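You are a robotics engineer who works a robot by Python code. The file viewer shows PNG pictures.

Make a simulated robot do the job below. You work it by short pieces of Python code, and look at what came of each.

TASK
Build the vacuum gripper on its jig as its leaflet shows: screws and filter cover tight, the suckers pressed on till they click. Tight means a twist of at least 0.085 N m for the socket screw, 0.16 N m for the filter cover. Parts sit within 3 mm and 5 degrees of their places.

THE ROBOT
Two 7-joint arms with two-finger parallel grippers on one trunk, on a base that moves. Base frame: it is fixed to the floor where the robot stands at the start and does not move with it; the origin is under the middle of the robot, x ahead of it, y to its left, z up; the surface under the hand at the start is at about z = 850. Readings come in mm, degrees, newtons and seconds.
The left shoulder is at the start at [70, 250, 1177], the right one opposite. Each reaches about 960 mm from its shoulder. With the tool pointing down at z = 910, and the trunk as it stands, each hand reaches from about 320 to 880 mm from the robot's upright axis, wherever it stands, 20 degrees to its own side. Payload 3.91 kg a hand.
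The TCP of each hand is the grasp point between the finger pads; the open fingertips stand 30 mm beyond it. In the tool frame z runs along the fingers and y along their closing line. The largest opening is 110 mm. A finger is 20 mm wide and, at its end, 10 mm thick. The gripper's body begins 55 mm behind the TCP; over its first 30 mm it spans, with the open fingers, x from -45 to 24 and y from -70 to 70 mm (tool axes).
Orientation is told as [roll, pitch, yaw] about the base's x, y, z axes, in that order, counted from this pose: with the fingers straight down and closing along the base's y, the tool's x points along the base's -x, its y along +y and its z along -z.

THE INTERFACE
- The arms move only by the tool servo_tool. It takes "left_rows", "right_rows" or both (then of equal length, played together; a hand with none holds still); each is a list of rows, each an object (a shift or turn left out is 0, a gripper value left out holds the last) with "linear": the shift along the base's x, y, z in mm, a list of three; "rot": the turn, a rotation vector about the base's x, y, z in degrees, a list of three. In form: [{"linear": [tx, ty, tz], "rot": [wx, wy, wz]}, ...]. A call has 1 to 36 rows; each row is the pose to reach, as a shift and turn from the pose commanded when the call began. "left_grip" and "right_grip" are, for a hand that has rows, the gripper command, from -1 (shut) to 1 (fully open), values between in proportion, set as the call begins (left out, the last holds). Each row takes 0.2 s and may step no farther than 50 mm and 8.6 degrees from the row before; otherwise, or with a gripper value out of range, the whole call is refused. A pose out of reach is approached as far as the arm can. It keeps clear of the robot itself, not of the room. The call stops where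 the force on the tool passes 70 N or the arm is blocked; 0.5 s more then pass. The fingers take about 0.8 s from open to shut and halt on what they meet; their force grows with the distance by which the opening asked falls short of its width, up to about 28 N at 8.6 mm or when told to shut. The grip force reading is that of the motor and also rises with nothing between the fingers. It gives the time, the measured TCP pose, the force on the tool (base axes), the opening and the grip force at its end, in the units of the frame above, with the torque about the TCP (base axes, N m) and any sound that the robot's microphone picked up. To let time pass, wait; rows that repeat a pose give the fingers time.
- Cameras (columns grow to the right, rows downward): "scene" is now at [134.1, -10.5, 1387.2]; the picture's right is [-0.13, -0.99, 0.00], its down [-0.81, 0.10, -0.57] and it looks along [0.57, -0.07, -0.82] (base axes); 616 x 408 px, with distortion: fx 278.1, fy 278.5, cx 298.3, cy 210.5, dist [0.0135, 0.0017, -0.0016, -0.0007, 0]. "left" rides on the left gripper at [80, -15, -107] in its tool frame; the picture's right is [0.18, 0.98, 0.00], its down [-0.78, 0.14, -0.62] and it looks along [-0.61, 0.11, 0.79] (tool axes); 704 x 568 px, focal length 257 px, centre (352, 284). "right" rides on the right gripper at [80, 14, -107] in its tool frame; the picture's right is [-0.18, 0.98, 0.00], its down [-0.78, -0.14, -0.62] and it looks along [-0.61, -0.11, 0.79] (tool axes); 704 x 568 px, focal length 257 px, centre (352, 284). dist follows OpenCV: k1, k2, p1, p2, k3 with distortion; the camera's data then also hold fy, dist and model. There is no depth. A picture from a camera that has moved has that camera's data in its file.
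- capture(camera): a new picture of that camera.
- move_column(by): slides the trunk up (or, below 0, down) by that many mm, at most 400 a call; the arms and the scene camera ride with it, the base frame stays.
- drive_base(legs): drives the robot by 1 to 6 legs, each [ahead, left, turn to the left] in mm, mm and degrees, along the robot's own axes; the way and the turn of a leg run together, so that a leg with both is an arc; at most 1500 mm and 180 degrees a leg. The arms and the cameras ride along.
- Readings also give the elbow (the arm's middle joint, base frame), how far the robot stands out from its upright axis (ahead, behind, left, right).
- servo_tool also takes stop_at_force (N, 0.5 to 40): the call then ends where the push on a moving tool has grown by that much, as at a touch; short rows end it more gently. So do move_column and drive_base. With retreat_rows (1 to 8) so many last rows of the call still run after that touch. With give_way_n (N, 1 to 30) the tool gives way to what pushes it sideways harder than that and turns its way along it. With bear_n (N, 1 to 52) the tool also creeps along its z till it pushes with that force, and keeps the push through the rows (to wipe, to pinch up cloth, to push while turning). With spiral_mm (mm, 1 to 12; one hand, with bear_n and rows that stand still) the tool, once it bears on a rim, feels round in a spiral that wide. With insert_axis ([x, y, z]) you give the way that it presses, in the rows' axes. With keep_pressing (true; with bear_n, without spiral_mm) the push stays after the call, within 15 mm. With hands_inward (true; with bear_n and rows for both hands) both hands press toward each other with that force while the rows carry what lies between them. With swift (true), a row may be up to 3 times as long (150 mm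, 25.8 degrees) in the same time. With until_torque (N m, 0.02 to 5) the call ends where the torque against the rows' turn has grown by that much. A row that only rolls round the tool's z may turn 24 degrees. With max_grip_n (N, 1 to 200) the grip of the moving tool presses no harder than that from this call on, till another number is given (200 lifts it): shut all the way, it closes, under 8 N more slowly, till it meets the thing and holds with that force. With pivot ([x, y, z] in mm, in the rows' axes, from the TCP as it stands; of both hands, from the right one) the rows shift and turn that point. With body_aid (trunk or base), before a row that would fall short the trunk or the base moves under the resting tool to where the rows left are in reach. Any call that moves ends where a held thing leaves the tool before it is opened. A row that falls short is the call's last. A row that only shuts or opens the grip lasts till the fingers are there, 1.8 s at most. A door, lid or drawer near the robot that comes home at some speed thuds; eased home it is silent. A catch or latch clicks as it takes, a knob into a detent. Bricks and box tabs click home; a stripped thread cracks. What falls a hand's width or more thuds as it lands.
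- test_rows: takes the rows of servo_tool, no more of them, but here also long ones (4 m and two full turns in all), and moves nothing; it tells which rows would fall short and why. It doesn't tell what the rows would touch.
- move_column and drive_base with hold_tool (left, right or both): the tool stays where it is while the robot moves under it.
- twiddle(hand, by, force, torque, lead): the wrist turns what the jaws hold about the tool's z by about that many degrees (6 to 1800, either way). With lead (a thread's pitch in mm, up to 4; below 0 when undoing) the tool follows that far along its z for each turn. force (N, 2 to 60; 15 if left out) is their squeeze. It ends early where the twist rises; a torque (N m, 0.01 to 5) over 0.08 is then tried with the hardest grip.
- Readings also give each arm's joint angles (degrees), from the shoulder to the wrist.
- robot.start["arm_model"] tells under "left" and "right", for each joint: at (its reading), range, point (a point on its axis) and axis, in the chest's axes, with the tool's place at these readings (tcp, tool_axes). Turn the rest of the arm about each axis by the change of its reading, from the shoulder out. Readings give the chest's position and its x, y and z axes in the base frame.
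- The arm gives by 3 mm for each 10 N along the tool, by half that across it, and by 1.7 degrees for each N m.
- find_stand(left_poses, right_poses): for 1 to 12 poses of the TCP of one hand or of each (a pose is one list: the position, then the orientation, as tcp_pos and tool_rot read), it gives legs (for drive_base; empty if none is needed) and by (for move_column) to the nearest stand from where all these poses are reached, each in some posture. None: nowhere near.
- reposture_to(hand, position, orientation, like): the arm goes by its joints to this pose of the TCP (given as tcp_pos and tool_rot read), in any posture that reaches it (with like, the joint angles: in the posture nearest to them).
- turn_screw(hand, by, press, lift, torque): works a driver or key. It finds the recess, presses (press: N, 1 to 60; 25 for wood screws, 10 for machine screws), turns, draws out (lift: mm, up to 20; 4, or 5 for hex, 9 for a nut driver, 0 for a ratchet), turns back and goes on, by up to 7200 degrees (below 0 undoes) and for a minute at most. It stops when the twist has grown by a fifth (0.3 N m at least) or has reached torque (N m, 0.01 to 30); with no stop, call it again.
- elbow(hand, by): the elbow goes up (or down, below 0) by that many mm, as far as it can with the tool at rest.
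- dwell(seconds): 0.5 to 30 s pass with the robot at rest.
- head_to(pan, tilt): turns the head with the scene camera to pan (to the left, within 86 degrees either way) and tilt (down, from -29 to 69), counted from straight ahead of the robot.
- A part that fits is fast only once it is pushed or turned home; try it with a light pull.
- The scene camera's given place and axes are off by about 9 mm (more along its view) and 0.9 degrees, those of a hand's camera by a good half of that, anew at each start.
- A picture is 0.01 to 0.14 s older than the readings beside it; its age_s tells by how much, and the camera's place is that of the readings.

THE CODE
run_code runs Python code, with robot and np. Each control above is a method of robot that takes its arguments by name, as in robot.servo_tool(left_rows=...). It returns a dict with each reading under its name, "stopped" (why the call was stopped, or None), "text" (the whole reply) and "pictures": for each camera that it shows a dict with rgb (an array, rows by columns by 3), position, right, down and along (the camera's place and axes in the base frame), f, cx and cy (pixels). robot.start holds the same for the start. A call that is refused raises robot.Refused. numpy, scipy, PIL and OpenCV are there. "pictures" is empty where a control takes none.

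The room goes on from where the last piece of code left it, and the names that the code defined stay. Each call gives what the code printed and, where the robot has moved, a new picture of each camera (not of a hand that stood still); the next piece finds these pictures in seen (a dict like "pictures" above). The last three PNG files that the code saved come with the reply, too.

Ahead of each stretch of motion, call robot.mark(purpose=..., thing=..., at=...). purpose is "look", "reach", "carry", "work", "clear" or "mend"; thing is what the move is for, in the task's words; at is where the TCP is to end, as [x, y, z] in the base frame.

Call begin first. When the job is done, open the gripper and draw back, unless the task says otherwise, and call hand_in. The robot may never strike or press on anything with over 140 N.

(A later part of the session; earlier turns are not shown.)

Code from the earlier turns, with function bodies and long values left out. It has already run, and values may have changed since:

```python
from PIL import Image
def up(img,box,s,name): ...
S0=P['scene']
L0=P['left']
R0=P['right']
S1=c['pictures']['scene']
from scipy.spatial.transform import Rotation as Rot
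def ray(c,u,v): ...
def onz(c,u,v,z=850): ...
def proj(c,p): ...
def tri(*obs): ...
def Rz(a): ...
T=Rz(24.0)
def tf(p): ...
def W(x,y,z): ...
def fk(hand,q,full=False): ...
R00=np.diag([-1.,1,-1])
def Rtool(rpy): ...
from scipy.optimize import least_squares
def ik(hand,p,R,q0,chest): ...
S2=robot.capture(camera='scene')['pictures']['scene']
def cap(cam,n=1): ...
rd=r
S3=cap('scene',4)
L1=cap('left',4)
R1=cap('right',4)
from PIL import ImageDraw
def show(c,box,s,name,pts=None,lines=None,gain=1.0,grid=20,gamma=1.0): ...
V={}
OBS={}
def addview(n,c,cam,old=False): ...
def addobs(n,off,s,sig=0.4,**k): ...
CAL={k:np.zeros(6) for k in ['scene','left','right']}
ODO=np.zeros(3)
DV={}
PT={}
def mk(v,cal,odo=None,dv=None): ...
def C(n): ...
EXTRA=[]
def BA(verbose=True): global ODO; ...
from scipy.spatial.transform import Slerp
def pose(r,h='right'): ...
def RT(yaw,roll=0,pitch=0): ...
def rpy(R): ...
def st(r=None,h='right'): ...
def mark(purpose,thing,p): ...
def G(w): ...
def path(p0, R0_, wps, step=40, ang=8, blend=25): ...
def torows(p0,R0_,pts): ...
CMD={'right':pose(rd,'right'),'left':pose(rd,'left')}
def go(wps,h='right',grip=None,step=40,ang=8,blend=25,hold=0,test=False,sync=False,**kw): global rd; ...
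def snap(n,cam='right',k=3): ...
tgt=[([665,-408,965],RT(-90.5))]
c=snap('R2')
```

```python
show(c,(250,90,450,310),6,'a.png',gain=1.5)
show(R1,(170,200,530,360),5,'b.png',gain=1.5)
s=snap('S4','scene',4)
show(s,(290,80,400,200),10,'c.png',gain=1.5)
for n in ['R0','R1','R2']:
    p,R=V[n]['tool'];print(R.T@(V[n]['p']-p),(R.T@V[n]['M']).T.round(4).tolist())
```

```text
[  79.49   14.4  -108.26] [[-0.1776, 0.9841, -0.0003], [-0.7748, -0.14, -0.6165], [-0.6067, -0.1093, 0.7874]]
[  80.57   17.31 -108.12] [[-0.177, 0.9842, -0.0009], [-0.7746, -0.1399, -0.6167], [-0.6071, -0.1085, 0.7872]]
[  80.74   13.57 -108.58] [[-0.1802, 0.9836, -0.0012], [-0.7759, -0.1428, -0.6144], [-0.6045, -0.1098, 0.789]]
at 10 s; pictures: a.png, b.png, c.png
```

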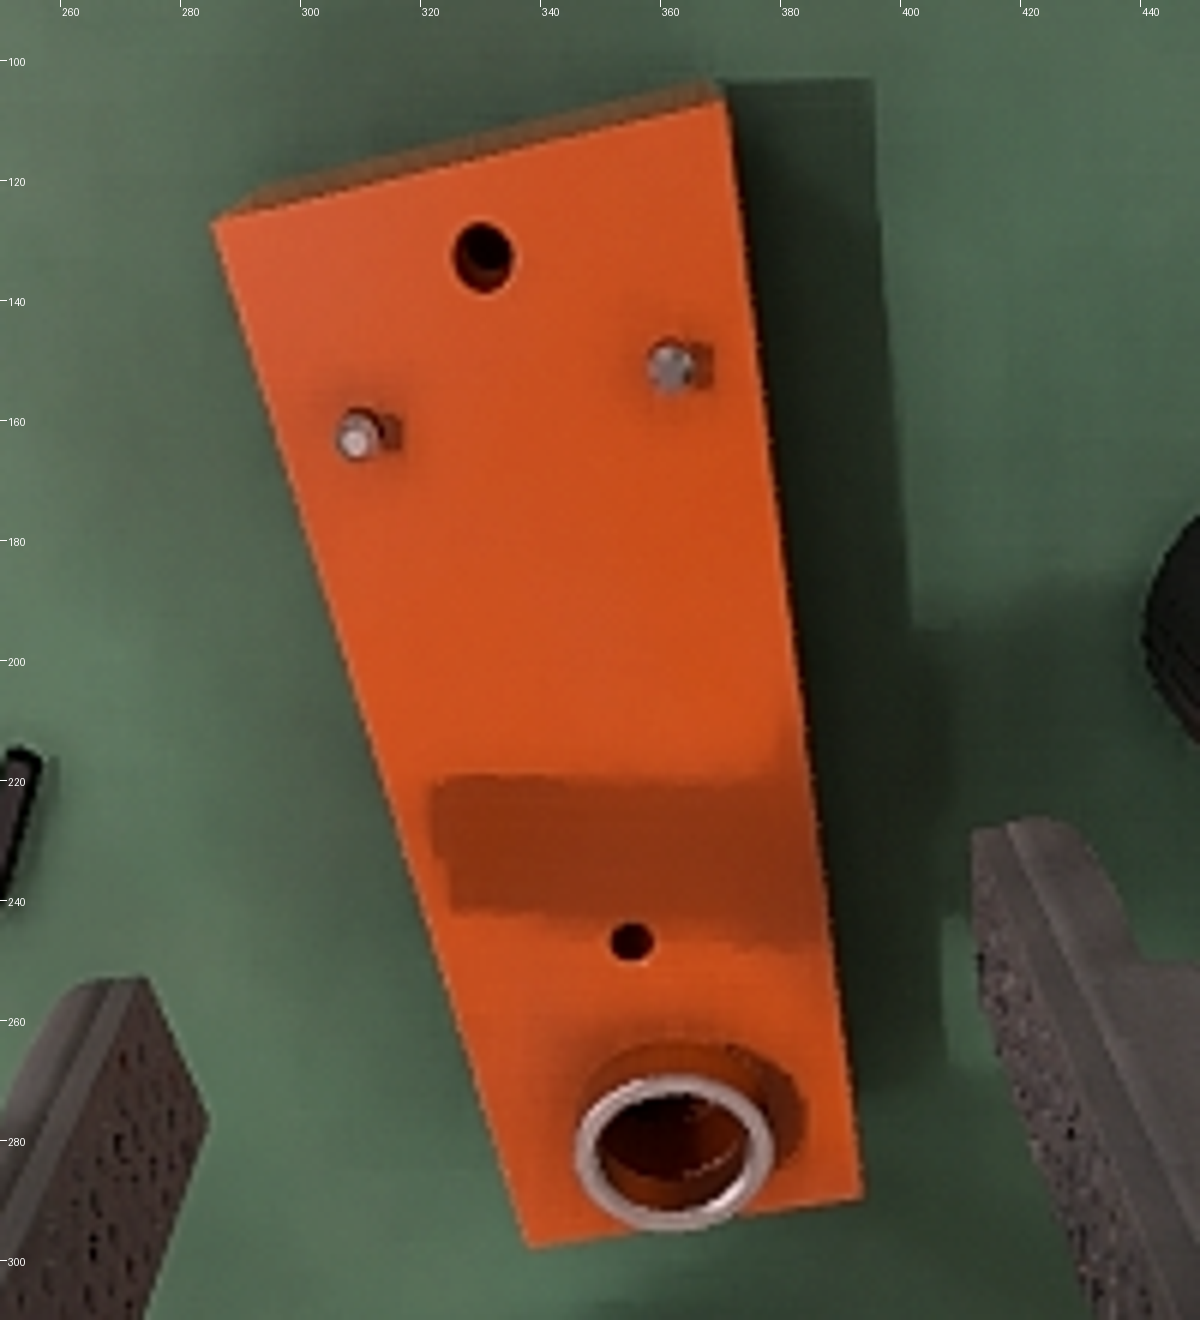

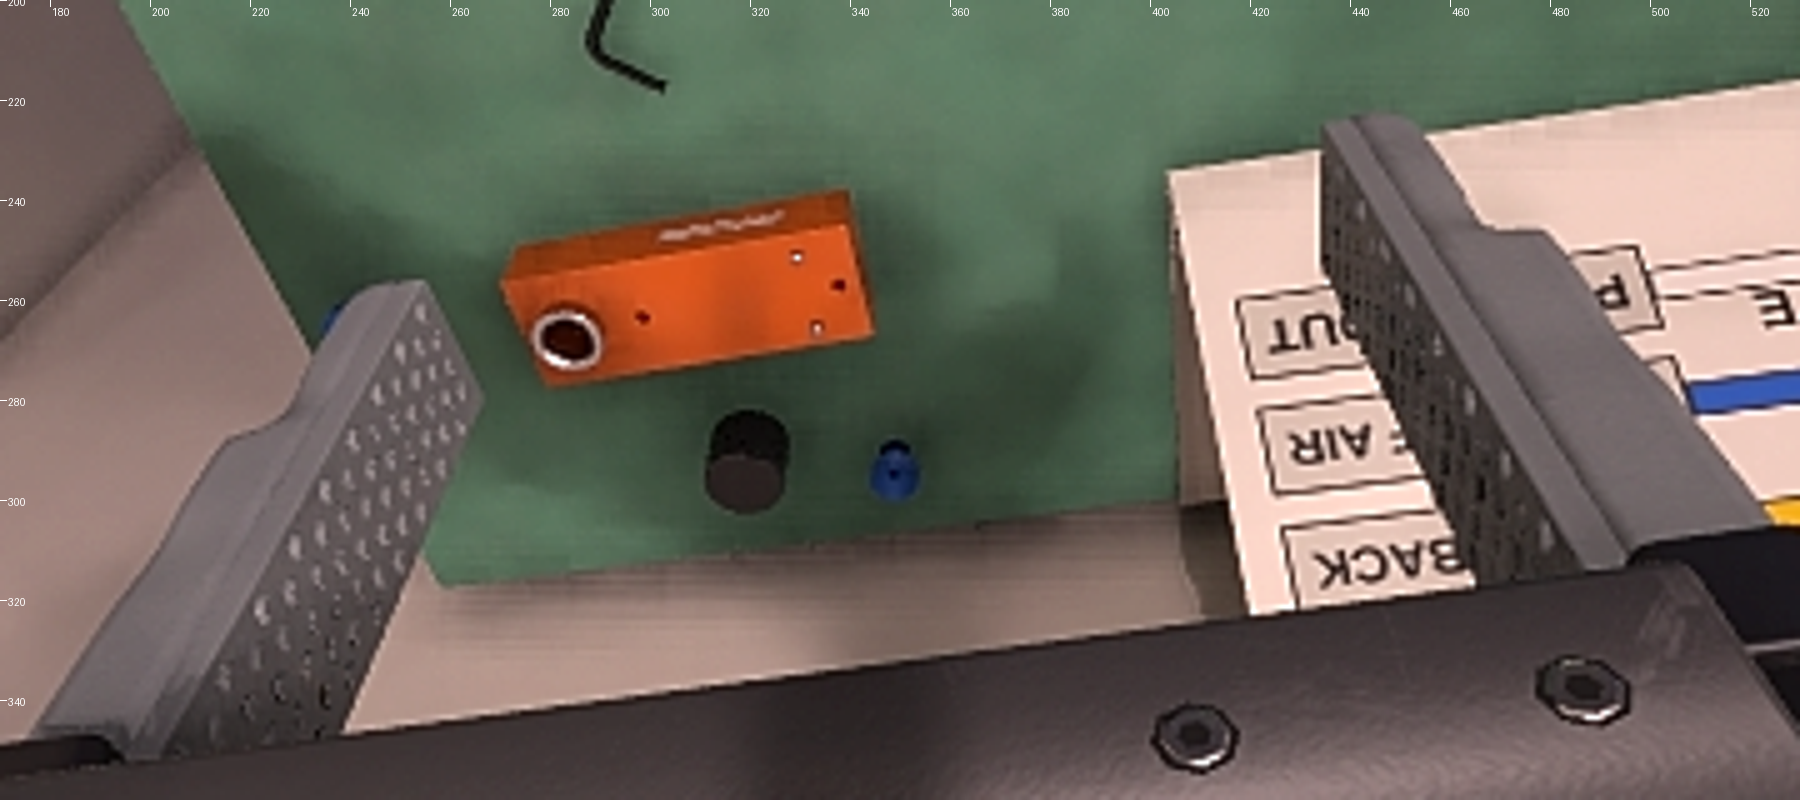

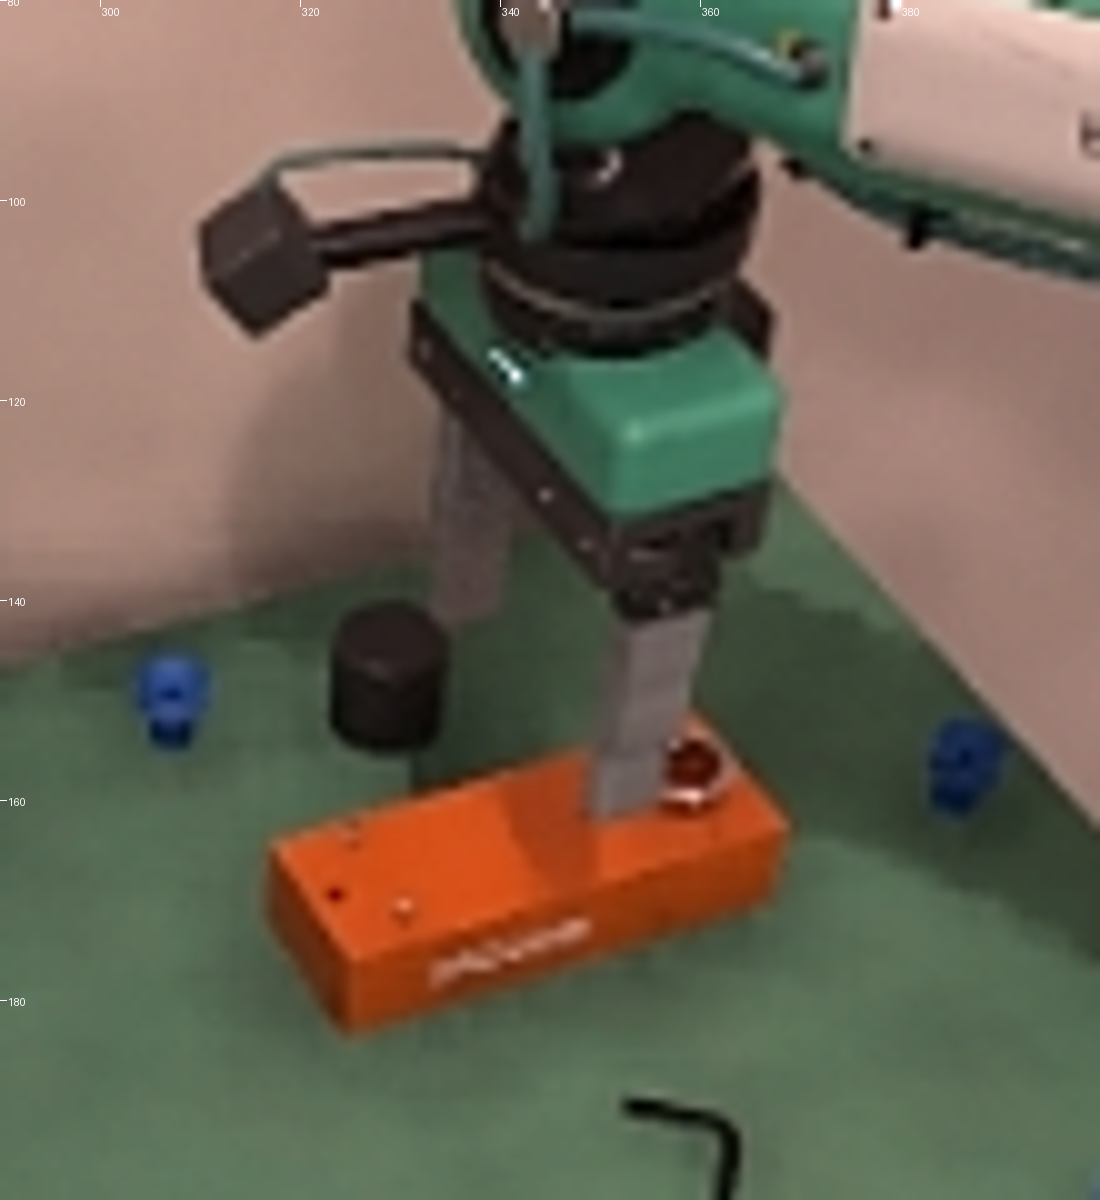

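```python
for i in range(3):
    x=robot.capture(camera='right');print(x['pictures']['right']['position'],x['pictures']['right']['along'].tolist(),[k for k in x.keys()][:8])
PC=np.array([80,14.4,-107.5]);MC=np.array([[-0.1776,0.9841,0],[-0.7756,-0.14,-0.6155],[-0.6057,-0.1093,0.7881]]).T
U_,_,Vt_=np.linalg.svd(MC);MC=U_@Vt_
def toolof(n):
    v=V[n];R=v['M']@MC.T;return v['p']-R@PC,R
VT=dict(c=R1,cam='right',old=False,p=PC,M=MC)
def CT(img=None):
    c=mk(VT,CAL['right'])
    if img is not None: c['rgb']=img['rgb']
    return c
FO=[(110,1,-1,255.0,256.2),(110,-1,-1,267.0,279.6),(110,1,1,434.4,224.6),(110,-1,1,434.4,253.6),(84,1,-1,274.5,252.8),(84,-1,-1,285.0,276.5),(84,1,1,412.0,228.5),(84,-1,1,413.3,256.7)]
addobs('R2',(250,90),6,bFL=(725,101),bNL=(211,221),bNR=(529,1249),bFR=(865,1196),bhL=(484,257),bhR=(631,941),bdN=(355,441),bdF=(670,371),ring=(674,1153))
addobs('R2',(0,0),2,sig=.6,fil=(162,548),kL=(279,409),kS=(508,431),cov=(955,408),sk1=(1026,173),tabF=(201,748))
addobs('R1',(150,60),5,bNL=(947,924),bFR=(646,1087))
addobs('S3',(290,80),10,bNL=(350,960),bNR=(792,828),bFR=(698,712),sk1=(172,692),sk2=(965,757))
sel=['bFL','bNL','bNR','bFR','bNLb','bhL','bhR','bdN','bdF','ring','cov','sk1','kL','kS','tabF','pinL','pinR','t0']
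BA(sel)
for w,sx,sy,u,v in FO: print(w,sx,sy,onz(CT(),u,v,30))
for n in['R0','R1','R2']: p,R=toolof(n);print(p,rpy(R))
```

```text
[ 752.8  -20.8 1073.1] [0.1414, -0.6007, -0.7868] ['stopped', 'text', 'taken', 'pictures']
[ 752.8  -20.8 1073.1] [0.1414, -0.6007, -0.7868] ['stopped', 'text', 'taken', 'pictures']
[ 752.8  -20.8 1073.1] [0.1414, -0.6007, -0.7868] ['stopped', 'text', 'taken', 'pictures']
scene [ 0.54  0.2   0.94  8.06 -4.66 -6.99] +- [0.16 0.13 0.13 1.62 2.24 2.62]
left [-0.45  0.31 -0.04 -0.82  1.34  3.58] +- [0.23 0.18 0.15 1.68 2.15 2.69]
right [-0.08 -0.26  0.5   4.51 -2.89 -2.01] +- [0.15 0.12 0.12 1.07 1.91 2.48]
odo [-0.59  0.13  0.05]
L0 rms 0.19 worst red [0.36 0.45] [ 0.   -0.01  0.    0.02 -0.01 -0.  ]
R0 rms 0.17 worst sign [-0.07 -0.48] [ 0.01 -0.    0.02 -0.02  0.06  0.01]
R1 rms 0.18 worst sign [-0.54  0.21] [-0.01  0.   -0.04  0.05 -0.07 -0.21]
R2 rms 0.18 worst fil [-0.25  0.66] [-0.01  0.    0.01  0.06  0.03  0.18]
S0 rms 0.23 worst tabF [ 0.7  -0.15] [-0.08  0.06 -0.04 -0.09 -0.37  0.38]
S1 rms 0.27 worst fil [-0.66  0.09] [ 0.05  0.01 -0.02 -0.04  0.14 -0.18]
S2 rms 0.35 worst htL [ 0.46 -0.93] [ 0.11  0.06  0.03 -0.16  0.32 -0.17]
S3 rms 0.21 worst pinL [ 0.13 -0.78] [-0.05  0.04 -0.   -0.34 -0.12  0.05]
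pinL [ 366.98 -161.54  884.95] [0.79 0.79 2.95]
pinR [ 365.46 -221.74  884.44] [0.72 0.75 2.93]
t0 [ 332.5  -219.33  880.28] [0.74 0.77 2.91]
kL [ 485.19 -368.94  851.71] [0.72 0.65 2.99]
kS [ 579.21 -398.83  851.02] [0.8  0.76 3.09]
bFL [ 694.21 -336.99  878.6 ] [0.94 0.79 3.32]
bNR [ 637.92 -486.52  879.92] [0.9  1.08 3.19]
bNLb [ 637.43 -337.13  850.67] [2.36 1.41 4.37]
bhL [ 666.25 -345.59  879.93] [0.88 0.76 3.13]
bhR [ 665.75 -432.14  880.43] [0.89 0.87 3.11]
bdN [ 647.76 -359.71  884.2 ] [0.86 0.76 3.12]
bdF [ 684.13 -359.84  884.01] [0.92 0.81 3.23]
ring [ 665.95 -464.87  888.64] [0.91 0.92 3.11]
cov [ 764.55 -413.57  881.47] [1.48 1.32 3.71]
sk1 [ 786.29 -345.54  864.86] [1.81 0.99 4.18]
tabF [ 236.74 -591.38  846.67] [0.97 1.09 3.25]
bNL [ 638.3  -336.47  879.89] [0.86 0.73 3.14]
bFR [ 693.94 -486.74  879.67] [0.99 1.26 3.28]
110 1 -1 [ 10.09 -55.85  30.  ]
110 -1 -1 [ -8.63 -55.58  30.  ]
110 1 1 [10.67 54.26 30.  ]
110 -1 1 [-9.1 54.4 30. ]
84 1 -1 [ 10.14 -42.97  30.  ]
84 -1 -1 [ -8.45 -42.87  30.  ]
84 1 1 [10.63 41.49 30.  ]
84 -1 1 [-8.91 41.41 30.  ]
[ 314.85 -448.75 1177.96] [  0.     0.03 -24.  ]
[ 469.14 -281.87 1237.85] [0.03 0.1  0.03]
[ 664.1  -405.28  965.77] [  0.08  -0.13 -90.65]
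at 10 s; pictures: none, as the robot has not moved
```

```python
def fingres(cal,d):
    c=mk(VT,cal['right']);res=[]
    q=np.array([onz(c,u,v,30) for w,sx,sy,u,v in FO]);a=np.array(FO)
    return [q[:,0].mean()/0.3,q[:,1].mean()/0.2,np.mean(q[:,1]*a[:,2]-a[:,0]/2)/0.3]
EXTRA[:]=[fingres]
BA(sel)
bc=np.mean([PT[k] for k in('bFL','bNL','bNR','bFR')],0);print(bc)
dv=PT['bhL']-PT['ring'];byaw=np.degrees(np.arctan2(-dv[0],dv[1]));print(byaw)
def camsync():
    addview('_',robot.capture(camera='right')['pictures']['right'],'right');return toolof('_')
CMD['right']=toolof('R2')
mark('reach','gripper body (orange block)',[bc[0],bc[1],888])
go([([bc[0],bc[1],930],RT(-90+byaw)),([bc[0],bc[1],888],None)],step=30)
p,R=camsync();print(p,rpy(R))
go([CMD['right']],grip=0)
c=snap('R3');p,R=toolof('R3');print(p,rpy(R))
show(c,(150,0,560,400),3,'a.png',pts=[proj(c,p) for p in PT.values() if (p-c['position'])@c['along']>10],gain=1.4)
```

```text
scene [ 0.55  0.26  0.93  7.37 -4.94 -6.75] +- [0.15 0.12 0.12 1.41 1.65 1.31]
left [-0.46  0.23 -0.05 -0.23  1.81  4.22] +- [0.23 0.17 0.15 1.43 1.61 1.48]
right [-0.08 -0.36  0.47  5.61 -2.46 -1.89] +- [0.11 0.1  0.11 0.39 0.42 0.91]
odo [-0.73  0.15  0.04]
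L0 rms 0.18 worst red [0.37 0.42] [ 0.   -0.01  0.    0.02 -0.01 -0.  ]
R0 rms 0.18 worst ring [0.15 0.45] [ 0.01 -0.01  0.02 -0.05  0.05  0.09]
R1 rms 0.19 worst sign [-0.56  0.24] [-0.03  0.01 -0.04  0.04 -0.18 -0.25]
R2 rms 0.17 worst fil [-0.25  0.49] [ 0.01 -0.   -0.    0.07  0.13  0.13]
S0 rms 0.23 worst tabF [ 0.72 -0.17] [-0.07  0.05 -0.03 -0.04 -0.27  0.41]
S1 rms 0.27 worst fil [-0.65  0.  ] [ 0.05  0.01 -0.02  0.05  0.08 -0.22]
S2 rms 0.35 worst htL [ 0.49 -0.89] [ 0.09  0.06  0.03 -0.13  0.26 -0.17]
S3 rms 0.21 worst pinL [ 0.11 -0.79] [-0.05  0.04 -0.01 -0.33 -0.05  0.06]
pinL [ 367.54 -161.61  884.82] [0.7  0.69 1.15]
pinR [ 365.97 -221.8   884.41] [0.64 0.65 1.11]
t0 [ 333.01 -219.37  880.26] [0.66 0.68 1.11]
kL [ 485.58 -369.18  851.82] [0.62 0.56 1.04]
kS [ 579.67 -399.22  851.05] [0.6  0.68 1.23]
bFL [ 694.91 -337.45  878.36] [0.5  0.61 1.76]
bNR [ 638.44 -487.01  879.92] [0.59 1.02 1.49]
bNLb [ 638.01 -337.52  850.54] [2.27 1.34 3.35]
bhL [ 666.91 -346.03  879.79] [0.48 0.59 1.38]
bhR [ 666.32 -432.62  880.39] [0.51 0.76 1.32]
bdN [ 648.38 -360.16  884.06] [0.49 0.61 1.35]
bdF [ 684.8  -360.32  883.83] [0.48 0.65 1.59]
ring [ 666.52 -465.34  888.63] [0.54 0.83 1.31]
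cov [ 765.18 -414.09  881.4 ] [1.22 1.23 2.38]
sk1 [ 787.03 -346.08  864.63] [1.64 0.83 3.04]
tabF [ 236.91 -591.37  847.18] [0.94 1.06 1.48]
bNL [ 638.9  -336.88  879.74] [0.52 0.56 1.4 ]
bFR [ 694.5  -487.25  879.64] [0.61 1.22 1.68]
[ 666.69 -412.15  879.41]
-0.18655751459351305
t 11.5 right p [ 667.43 -412.97  887.8 ] rpy [ -0.2  -0.1 -90.2] F [-0.34 -0.51  0.2 ] M [-0.04 -0.01  0.03] w 84.0 gf 0.0 q [74.2, 50.5, -88.4, 75.1, -97.2, 77.2, -64.7] stop None
   >> right joints allow a turn about the tool's z of: [240.0, -100.0]
[ 668.3  -411.63  888.7 ] [ -0.15  -0.12 -90.2 ]
t 12.3 right p [ 667.11 -412.72  887.3 ] rpy [ -0.2  -0.1 -90.2] F [ 1.68 -0.42  0.5 ] M [ 0.15  0.1  -0.01] w 55.7 gf 28.2 q [74.1, 50.5, -88.4, 75.1, -97.3, 77.1, -64.7] stop None
   >> right joints allow a turn about the tool's z of: [240.0, -100.0]
[ 667.95 -411.53  888.17] [ -0.13  -0.1  -90.19]
at 12 s; pictures: scene, right, a.png
```

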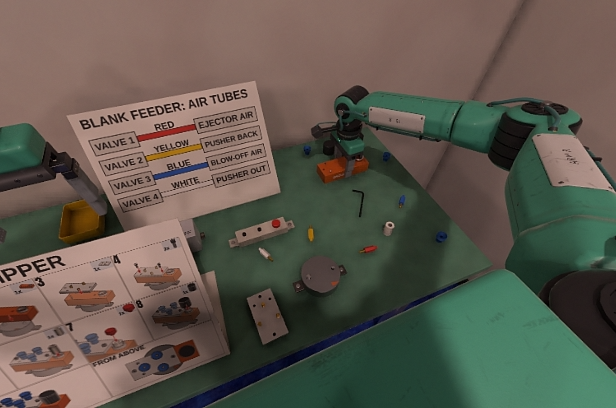

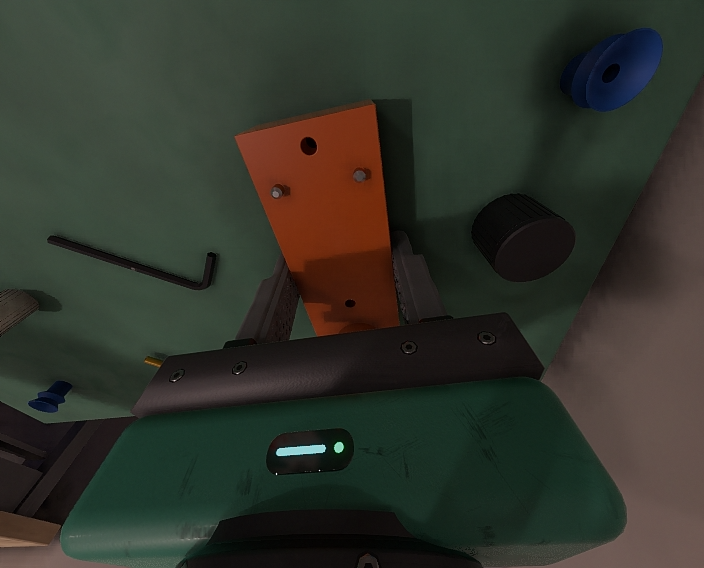

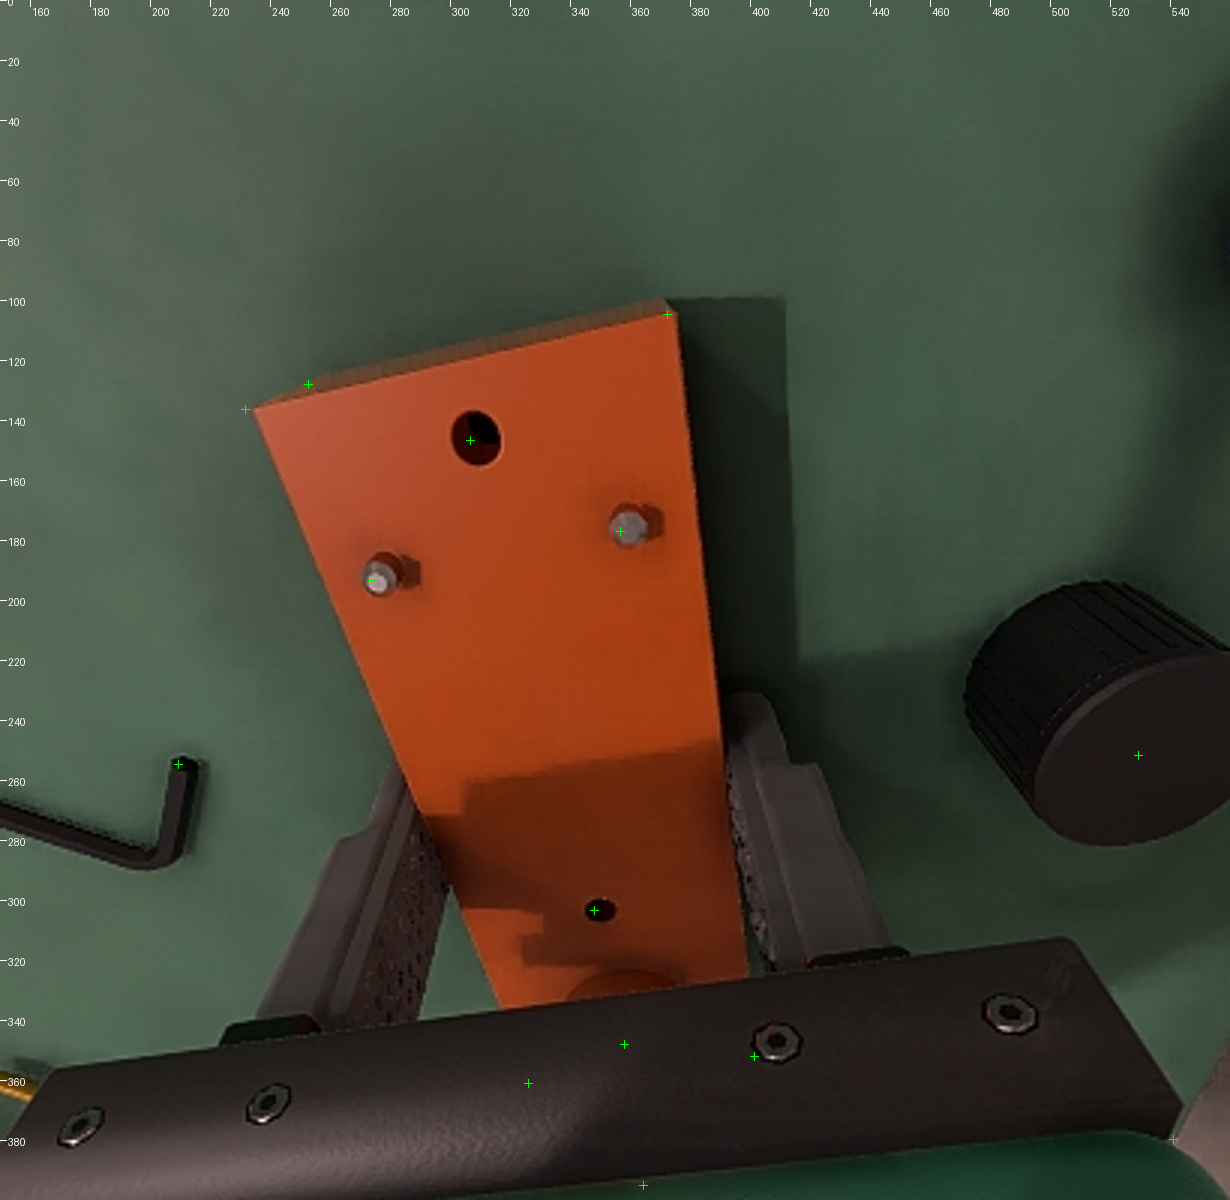

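```python
pg,Rg=toolof('R3')
mark('carry','gripper body onto the jig',[366.8,-191.2,918])
go([([bc[0],bc[1],945],None),([438,-232,950],RT(-91.3))],step=42)
c=snap('R4');p,R=toolof('R4');print(p,rpy(R))
def marks(c): return [proj(c,p) for p in PT.values() if (p-c['position'])@c['along']>10]
show(c,(0,0,420,340),4,'a.png',gain=1.3)
show(c,(400,0,704,340),4,'b.png',pts=marks(c),gain=1.3)
```

```text
t 13.6 right p [ 594.15 -358.01  947.5 ] rpy [  0.2  -0.3 -90.4] F [0.12 0.27 0.3 ] M [-0.05 -0.02 -0.02] w 0.1 gf 21.4 q [78.9, 57.5, -89.2, 97.2, -97.5, 82.2, -49.4] stop stopped in row 5 (right hand): the held thing left the tool; the commanded pose is now the measured one
   >> right joints allow a turn about the tool's z of: [220.0, -120.0]
   >> stopped in row 5 (right hand): the held thing left the tool; the commanded pose is now the measured one
[ 593.61 -355.84  948.64] [  0.24  -0.28 -90.57]
at 14 s; pictures: scene, right, a.png, b.png
```

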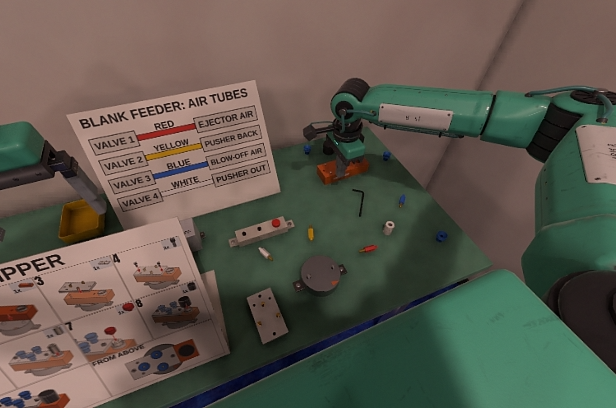

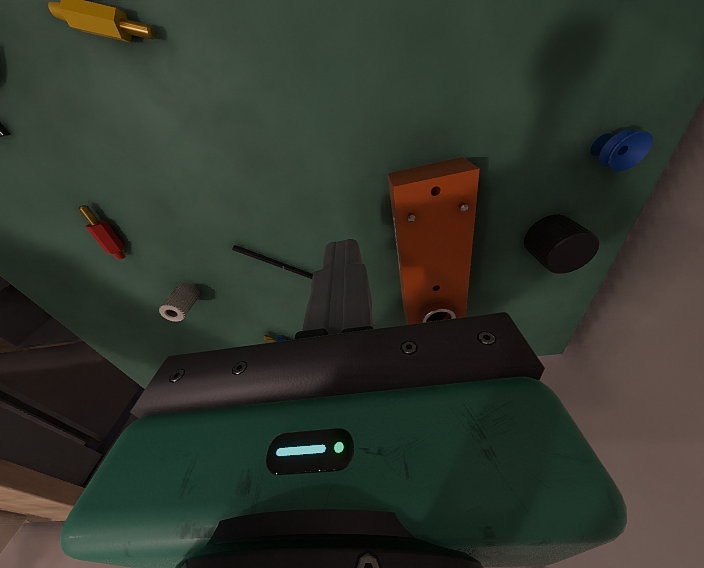

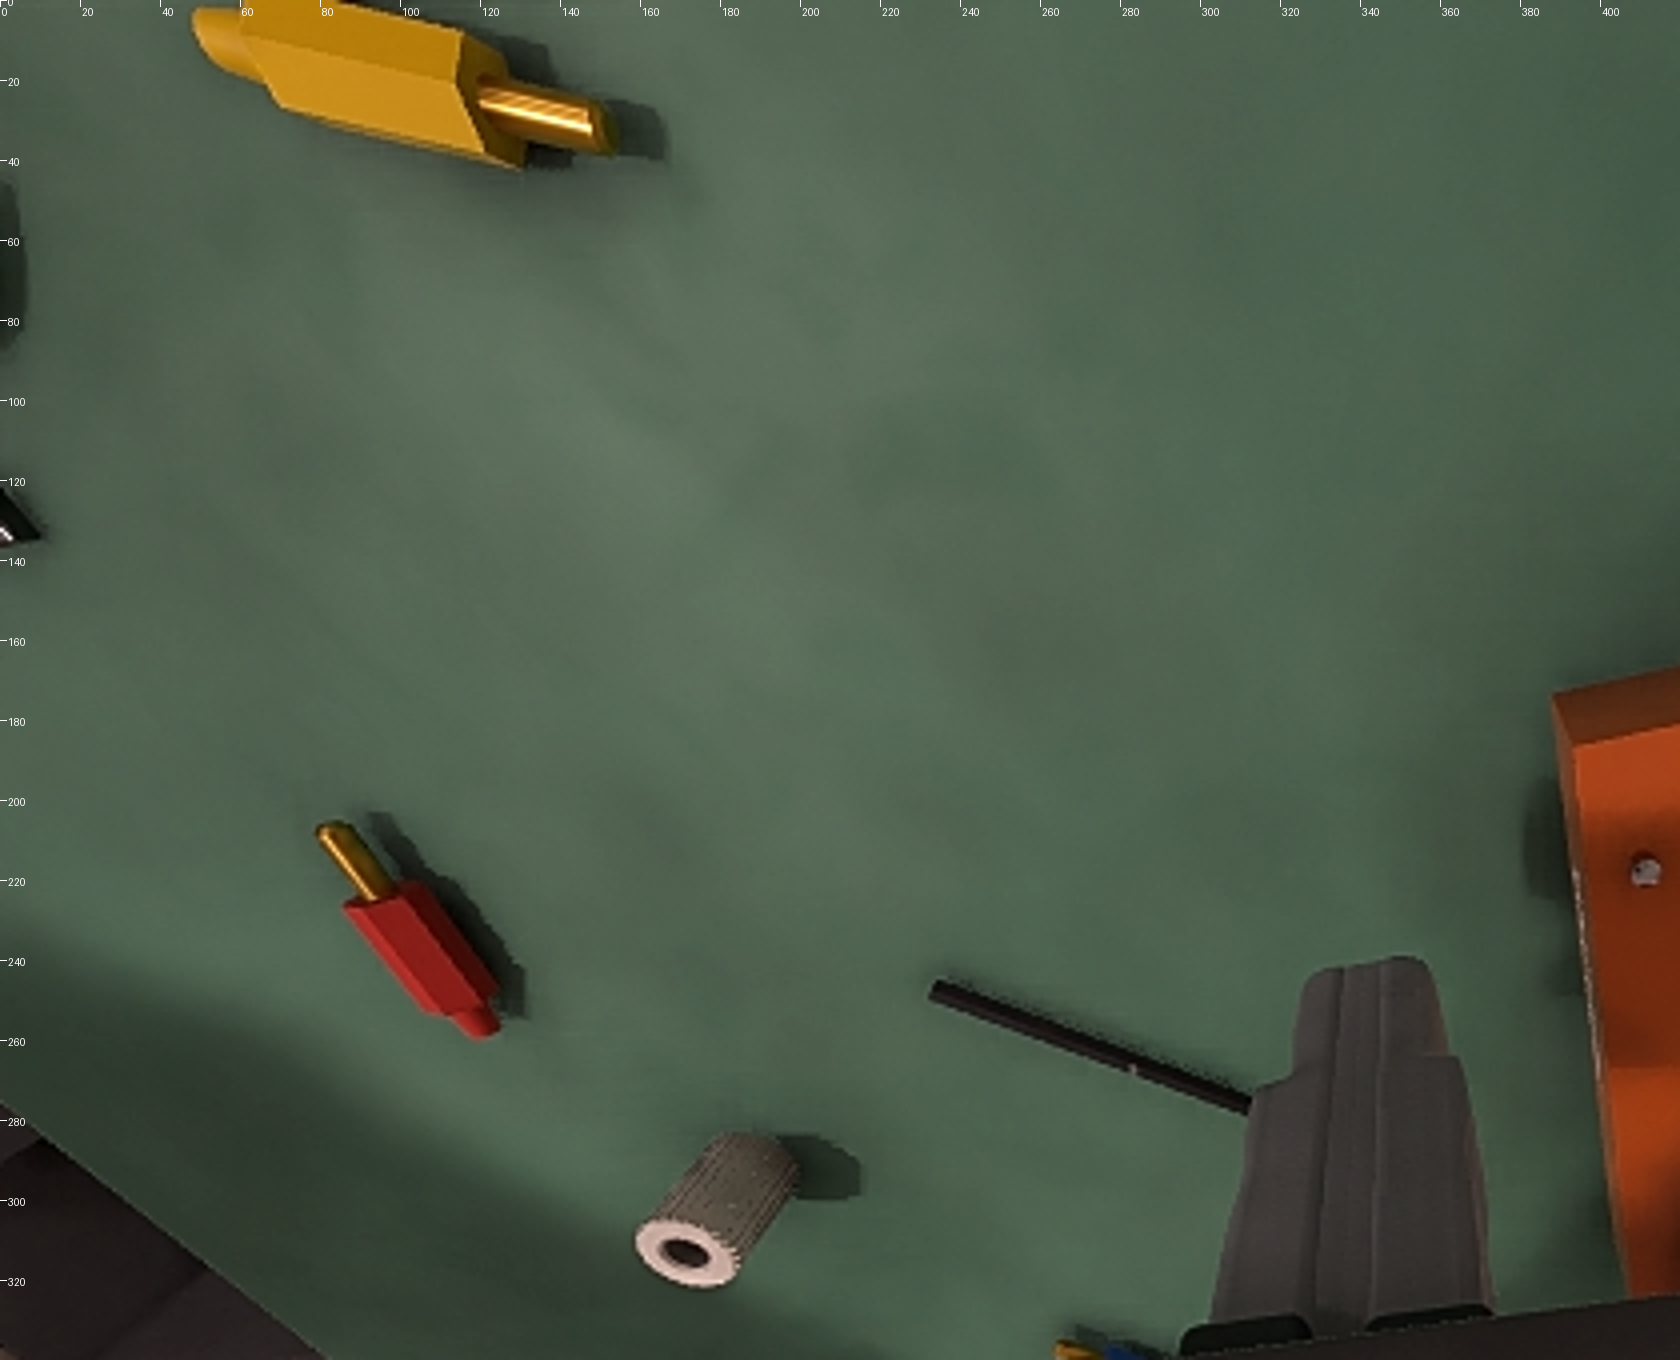

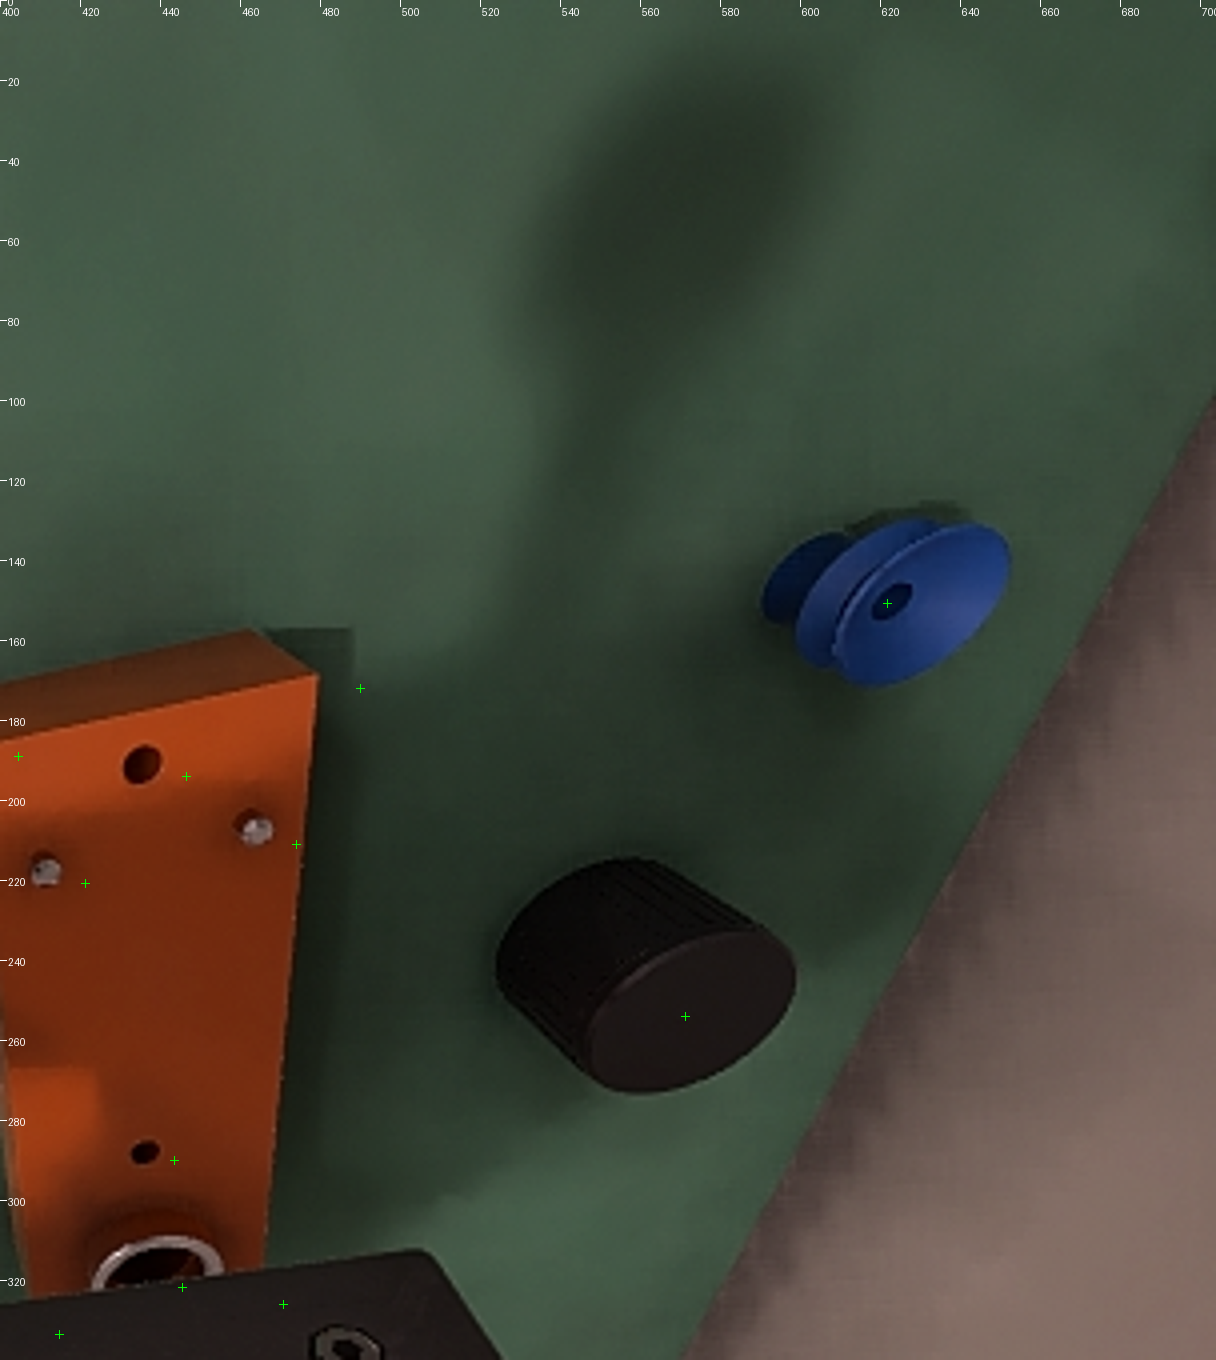

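```python
hL=onz(c,400+142/4,764/4,880);hR=onz(c,400+145/4,1151/4,880);print(hL,hR,np.linalg.norm(hL-hR))
u_=(hL-hR)/np.linalg.norm(hL-hR);bc=hL-66*u_;byaw=np.degrees(np.arctan2(-u_[0],u_[1]));print(bc,byaw)
addobs('R4',(0,0),4,fil=(686,1253),kL=(932,989),rtip=(325,826))
addobs('R4',(400,0),4,sk1=(892,602),cov=(690,1015))
CMD['right']=toolof('R4')
mark('mend','gripper body (orange block)',[bc[0],bc[1],882.5])
go([([bc[0]-8,bc[1]+6,940],RT(-90+byaw)),([bc[0],bc[1],922],None)],grip=84,step=28)
p,R=camsync();print(p,rpy(R))
go([([bc[0],bc[1],882.5],None)],step=25)
p,R=camsync();print(p,rpy(R))
go([CMD['right']],grip=0)
c=snap('R5');p5,R5=toolof('R5');print(p5,rpy(R5))
go([([bc[0],bc[1],891],None)],step=2.5,blend=0,hold=3)
c2=snap('R6');p,R=toolof('R6');print(p,rpy(R))
a=show(c,(200,60,480,360),3,None,gain=1.4);b=show(c2,(200,60,480,360),3,None,gain=1.4)
def side(ims,name):
    W_=sum(i.width for i in ims);H_=max(i.height for i in ims);o=Image.new('RGB',(W_,H_));x=0
    for i in ims:o.paste(i,(x,0));x+=i.width
    o.save(name)
side([a,b],'a.png')
```

```text
[ 659.37 -342.28  880.  ] [ 660.04 -428.92  880.  ] 86.63913814202523
[ 659.88 -408.28  880.  ] 0.44457071806235293
t 15.0 right p [ 660.41 -410.06  919.9 ] rpy [ -0.2   0.  -89.4] F [-0.34  0.7   0.2 ] M [-0.03 -0.02 -0.01] w 83.8 gf 0.0 q [77.2, 52.4, -88.5, 78.7, -96.1, 80.0, -63.9] stop None
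   >> right joints allow a turn about the tool's z of: [230.0, -100.0]
[ 660.76 -409.01  920.69] [ -0.12   0.03 -89.47]
t 16.6 right p [ 658.9  -411.47  881.2 ] rpy [ -0.1  -0.1 -89.4] F [-0.65  0.51 -0.2 ] M [0.02 0.01 0.01] w 83.8 gf 0.1 q [74.0, 51.3, -89.1, 76.6, -97.4, 76.4, -64.5] stop None
   >> right joints allow a turn about the tool's z of: [240.0, -100.0]
[ 659.53 -410.12  881.07] [ -0.04  -0.11 -89.55]
t 17.7 right p [ 660.92 -412.59  881.9 ] rpy [ -0.1  -0.1 -89.4] F [-1.57  0.15  1.2 ] M [-0.18 -0.14 -0.06] w 56.0 gf 27.9 q [74.0, 51.3, -89.0, 76.6, -97.3, 76.4, -64.5] stop None
   >> right joints allow a turn about the tool's z of: [240.0, -100.0]
[ 661.37 -409.85  881.7 ] [ -0.08   0.01 -89.53]
t 19.4 right p [ 660.09 -412.    891.2 ] rpy [ -0.2   0.  -89.5] F [-0.72  0.1  -7.1 ] M [0.   0.   0.02] w 56.0 gf 28.2 q [74.6, 51.6, -88.8, 77.2, -97.1, 77.3, -64.3] stop None
   >> right joints allow a turn about the tool's z of: [240.0, -100.0]
[ 659.92 -411.    890.81] [ -0.28  -0.03 -89.55]
at 19 s; pictures: scene, right, a.png
```

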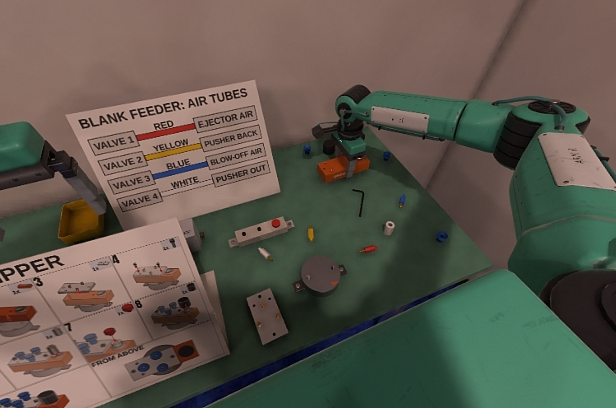

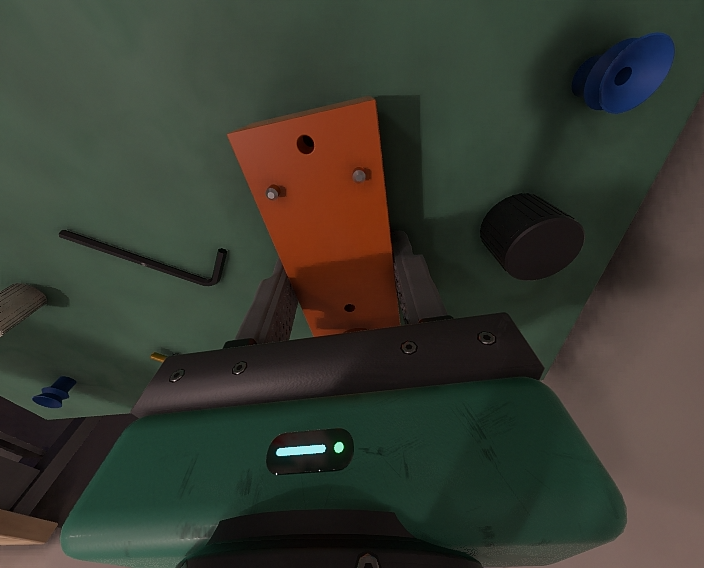

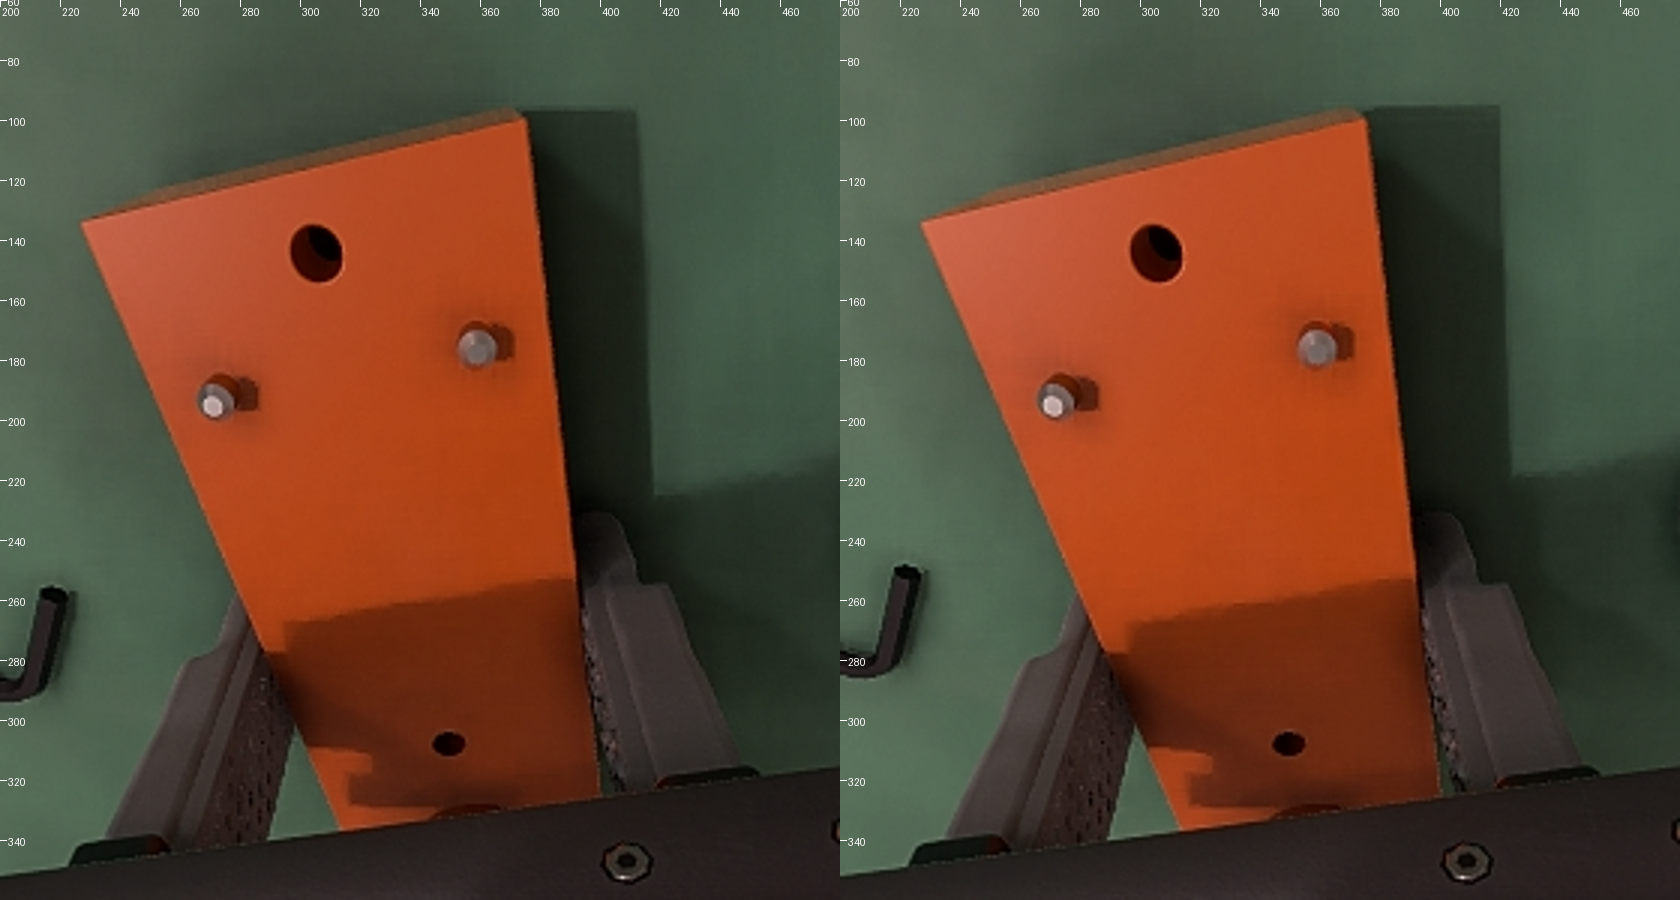

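```python
def path(p0,R0_,wps,step=40,ang=8,blend=25,ramp=1):
    ps=[np.array(p0,float)];Rs=[R0_]
    for p,R in wps: ps.append(np.array(p,float));Rs.append(Rs[-1] if R is None else R)
    cost=[0]
    for i in range(len(ps)-1):
        a=np.degrees(Rot.from_matrix(Rs[i+1]@Rs[i].T).magnitude())
        cost.append(cost[-1]+max(np.linalg.norm(ps[i+1]-ps[i])/step,a/ang,1e-3))
    cost=np.array(cost);ps=np.array(ps);sl=Slerp(cost,Rot.from_matrix(Rs));L=cost[-1]
    n=1
    while True:
        i=np.arange(n);w=np.minimum(1,np.minimum(i+1,n-i)/(ramp+1)) if n>2 else np.ones(n)/(1 if ramp<=1 else ramp)
        if w.sum()>=L: break
        n+=1
    s=np.clip(np.cumsum(w)/w.sum()*L,0,L);out=[]
    for x in s:
        b=min(blend/step,x,L-x); xs=np.clip(np.linspace(x-b,x+b,9),0,L)
        out.append((np.array([np.interp(xs,cost,ps[:,k]).mean() for k in range(3)]),sl(xs).mean().as_matrix()))
    return out
def go(wps,h='right',grip=None,step=40,ang=8,blend=25,hold=0,test=False,ramp=1,**kw):
    global rd
    p0,R0_=CMD[h]
    pts=path(p0,R0_,wps,step,ang,blend,ramp); pts+= [pts[-1]]*hold
    rows=torows(p0,R0_,pts); assert len(rows)<=36,len(rows)
    if test:
        print(len(rows),robot.test_rows(**{h+'_rows':rows})['text']);return
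    a={h+'_rows':rows}
    if grip is not None: a[h+'_grip']=G(grip)
    rd=robot.servo_tool(**a,**kw)
    CMD[h]=pts[-1] if (rd['stopped'] is None and not any(k in kw for k in('bear_n','give_way_n'))) else (camsync() if h=='right' else pose(rd,h))
    st(rd,h);return rd
def st(r=None,h='right'):
    r=r or rd; p,R=pose(r,h)
    print('t',r['clock'],h,'p',p,'rpy',rpy(R),'F',T.T@np.array(r[h+'_ft_force']),'M',T.T@np.array(r[h+'_ft_torque']),'w',r[h+'_grip_width'],'gf',r[h+'_grasp_force'],'q',r[h+'_joint angles'],'chest',r['chest position'],'stop',r['stopped'])
    known=('clock','left_','right_','trunk travel','robot x','stands out','chest ','head pan','right joints allow','left joints allow')
    for l in r['text'].split('\n'):
        if l.strip() and not l.startswith(known) and l!=r['stopped']: print('   >>',l)
mark('carry','gripper body onto the jig',[366.8,-191.2,912])
go([([610,-368,912],None),([436,-225,928],RT(-91.3))],step=24,ramp=5,blend=40)
c=snap('R7');p,R=toolof('R7');print(p,rpy(R))
show(c,(0,0,420,340),4,'a.png',gain=1.3)
show(c,(400,0,704,340),4,'b.png',pts=marks(c),gain=1.3)
```

```text
t 23.3 right p [ 436.13 -227.12  926.4 ] rpy [  0.1  -0.3 -91. ] F [ 0.94 -0.09 -6.8 ] M [-0.01  0.02  0.01] w 56.0 gf 27.8 q [73.9, 55.7, -92.1, 126.8, -106.9, 83.4, -16.8] chest [4.2, 1.8, 1235.8] stop None
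[ 437.08 -228.09  928.34] [  0.12  -0.33 -91.14]
at 23 s; pictures: scene, right, a.png, b.png
```

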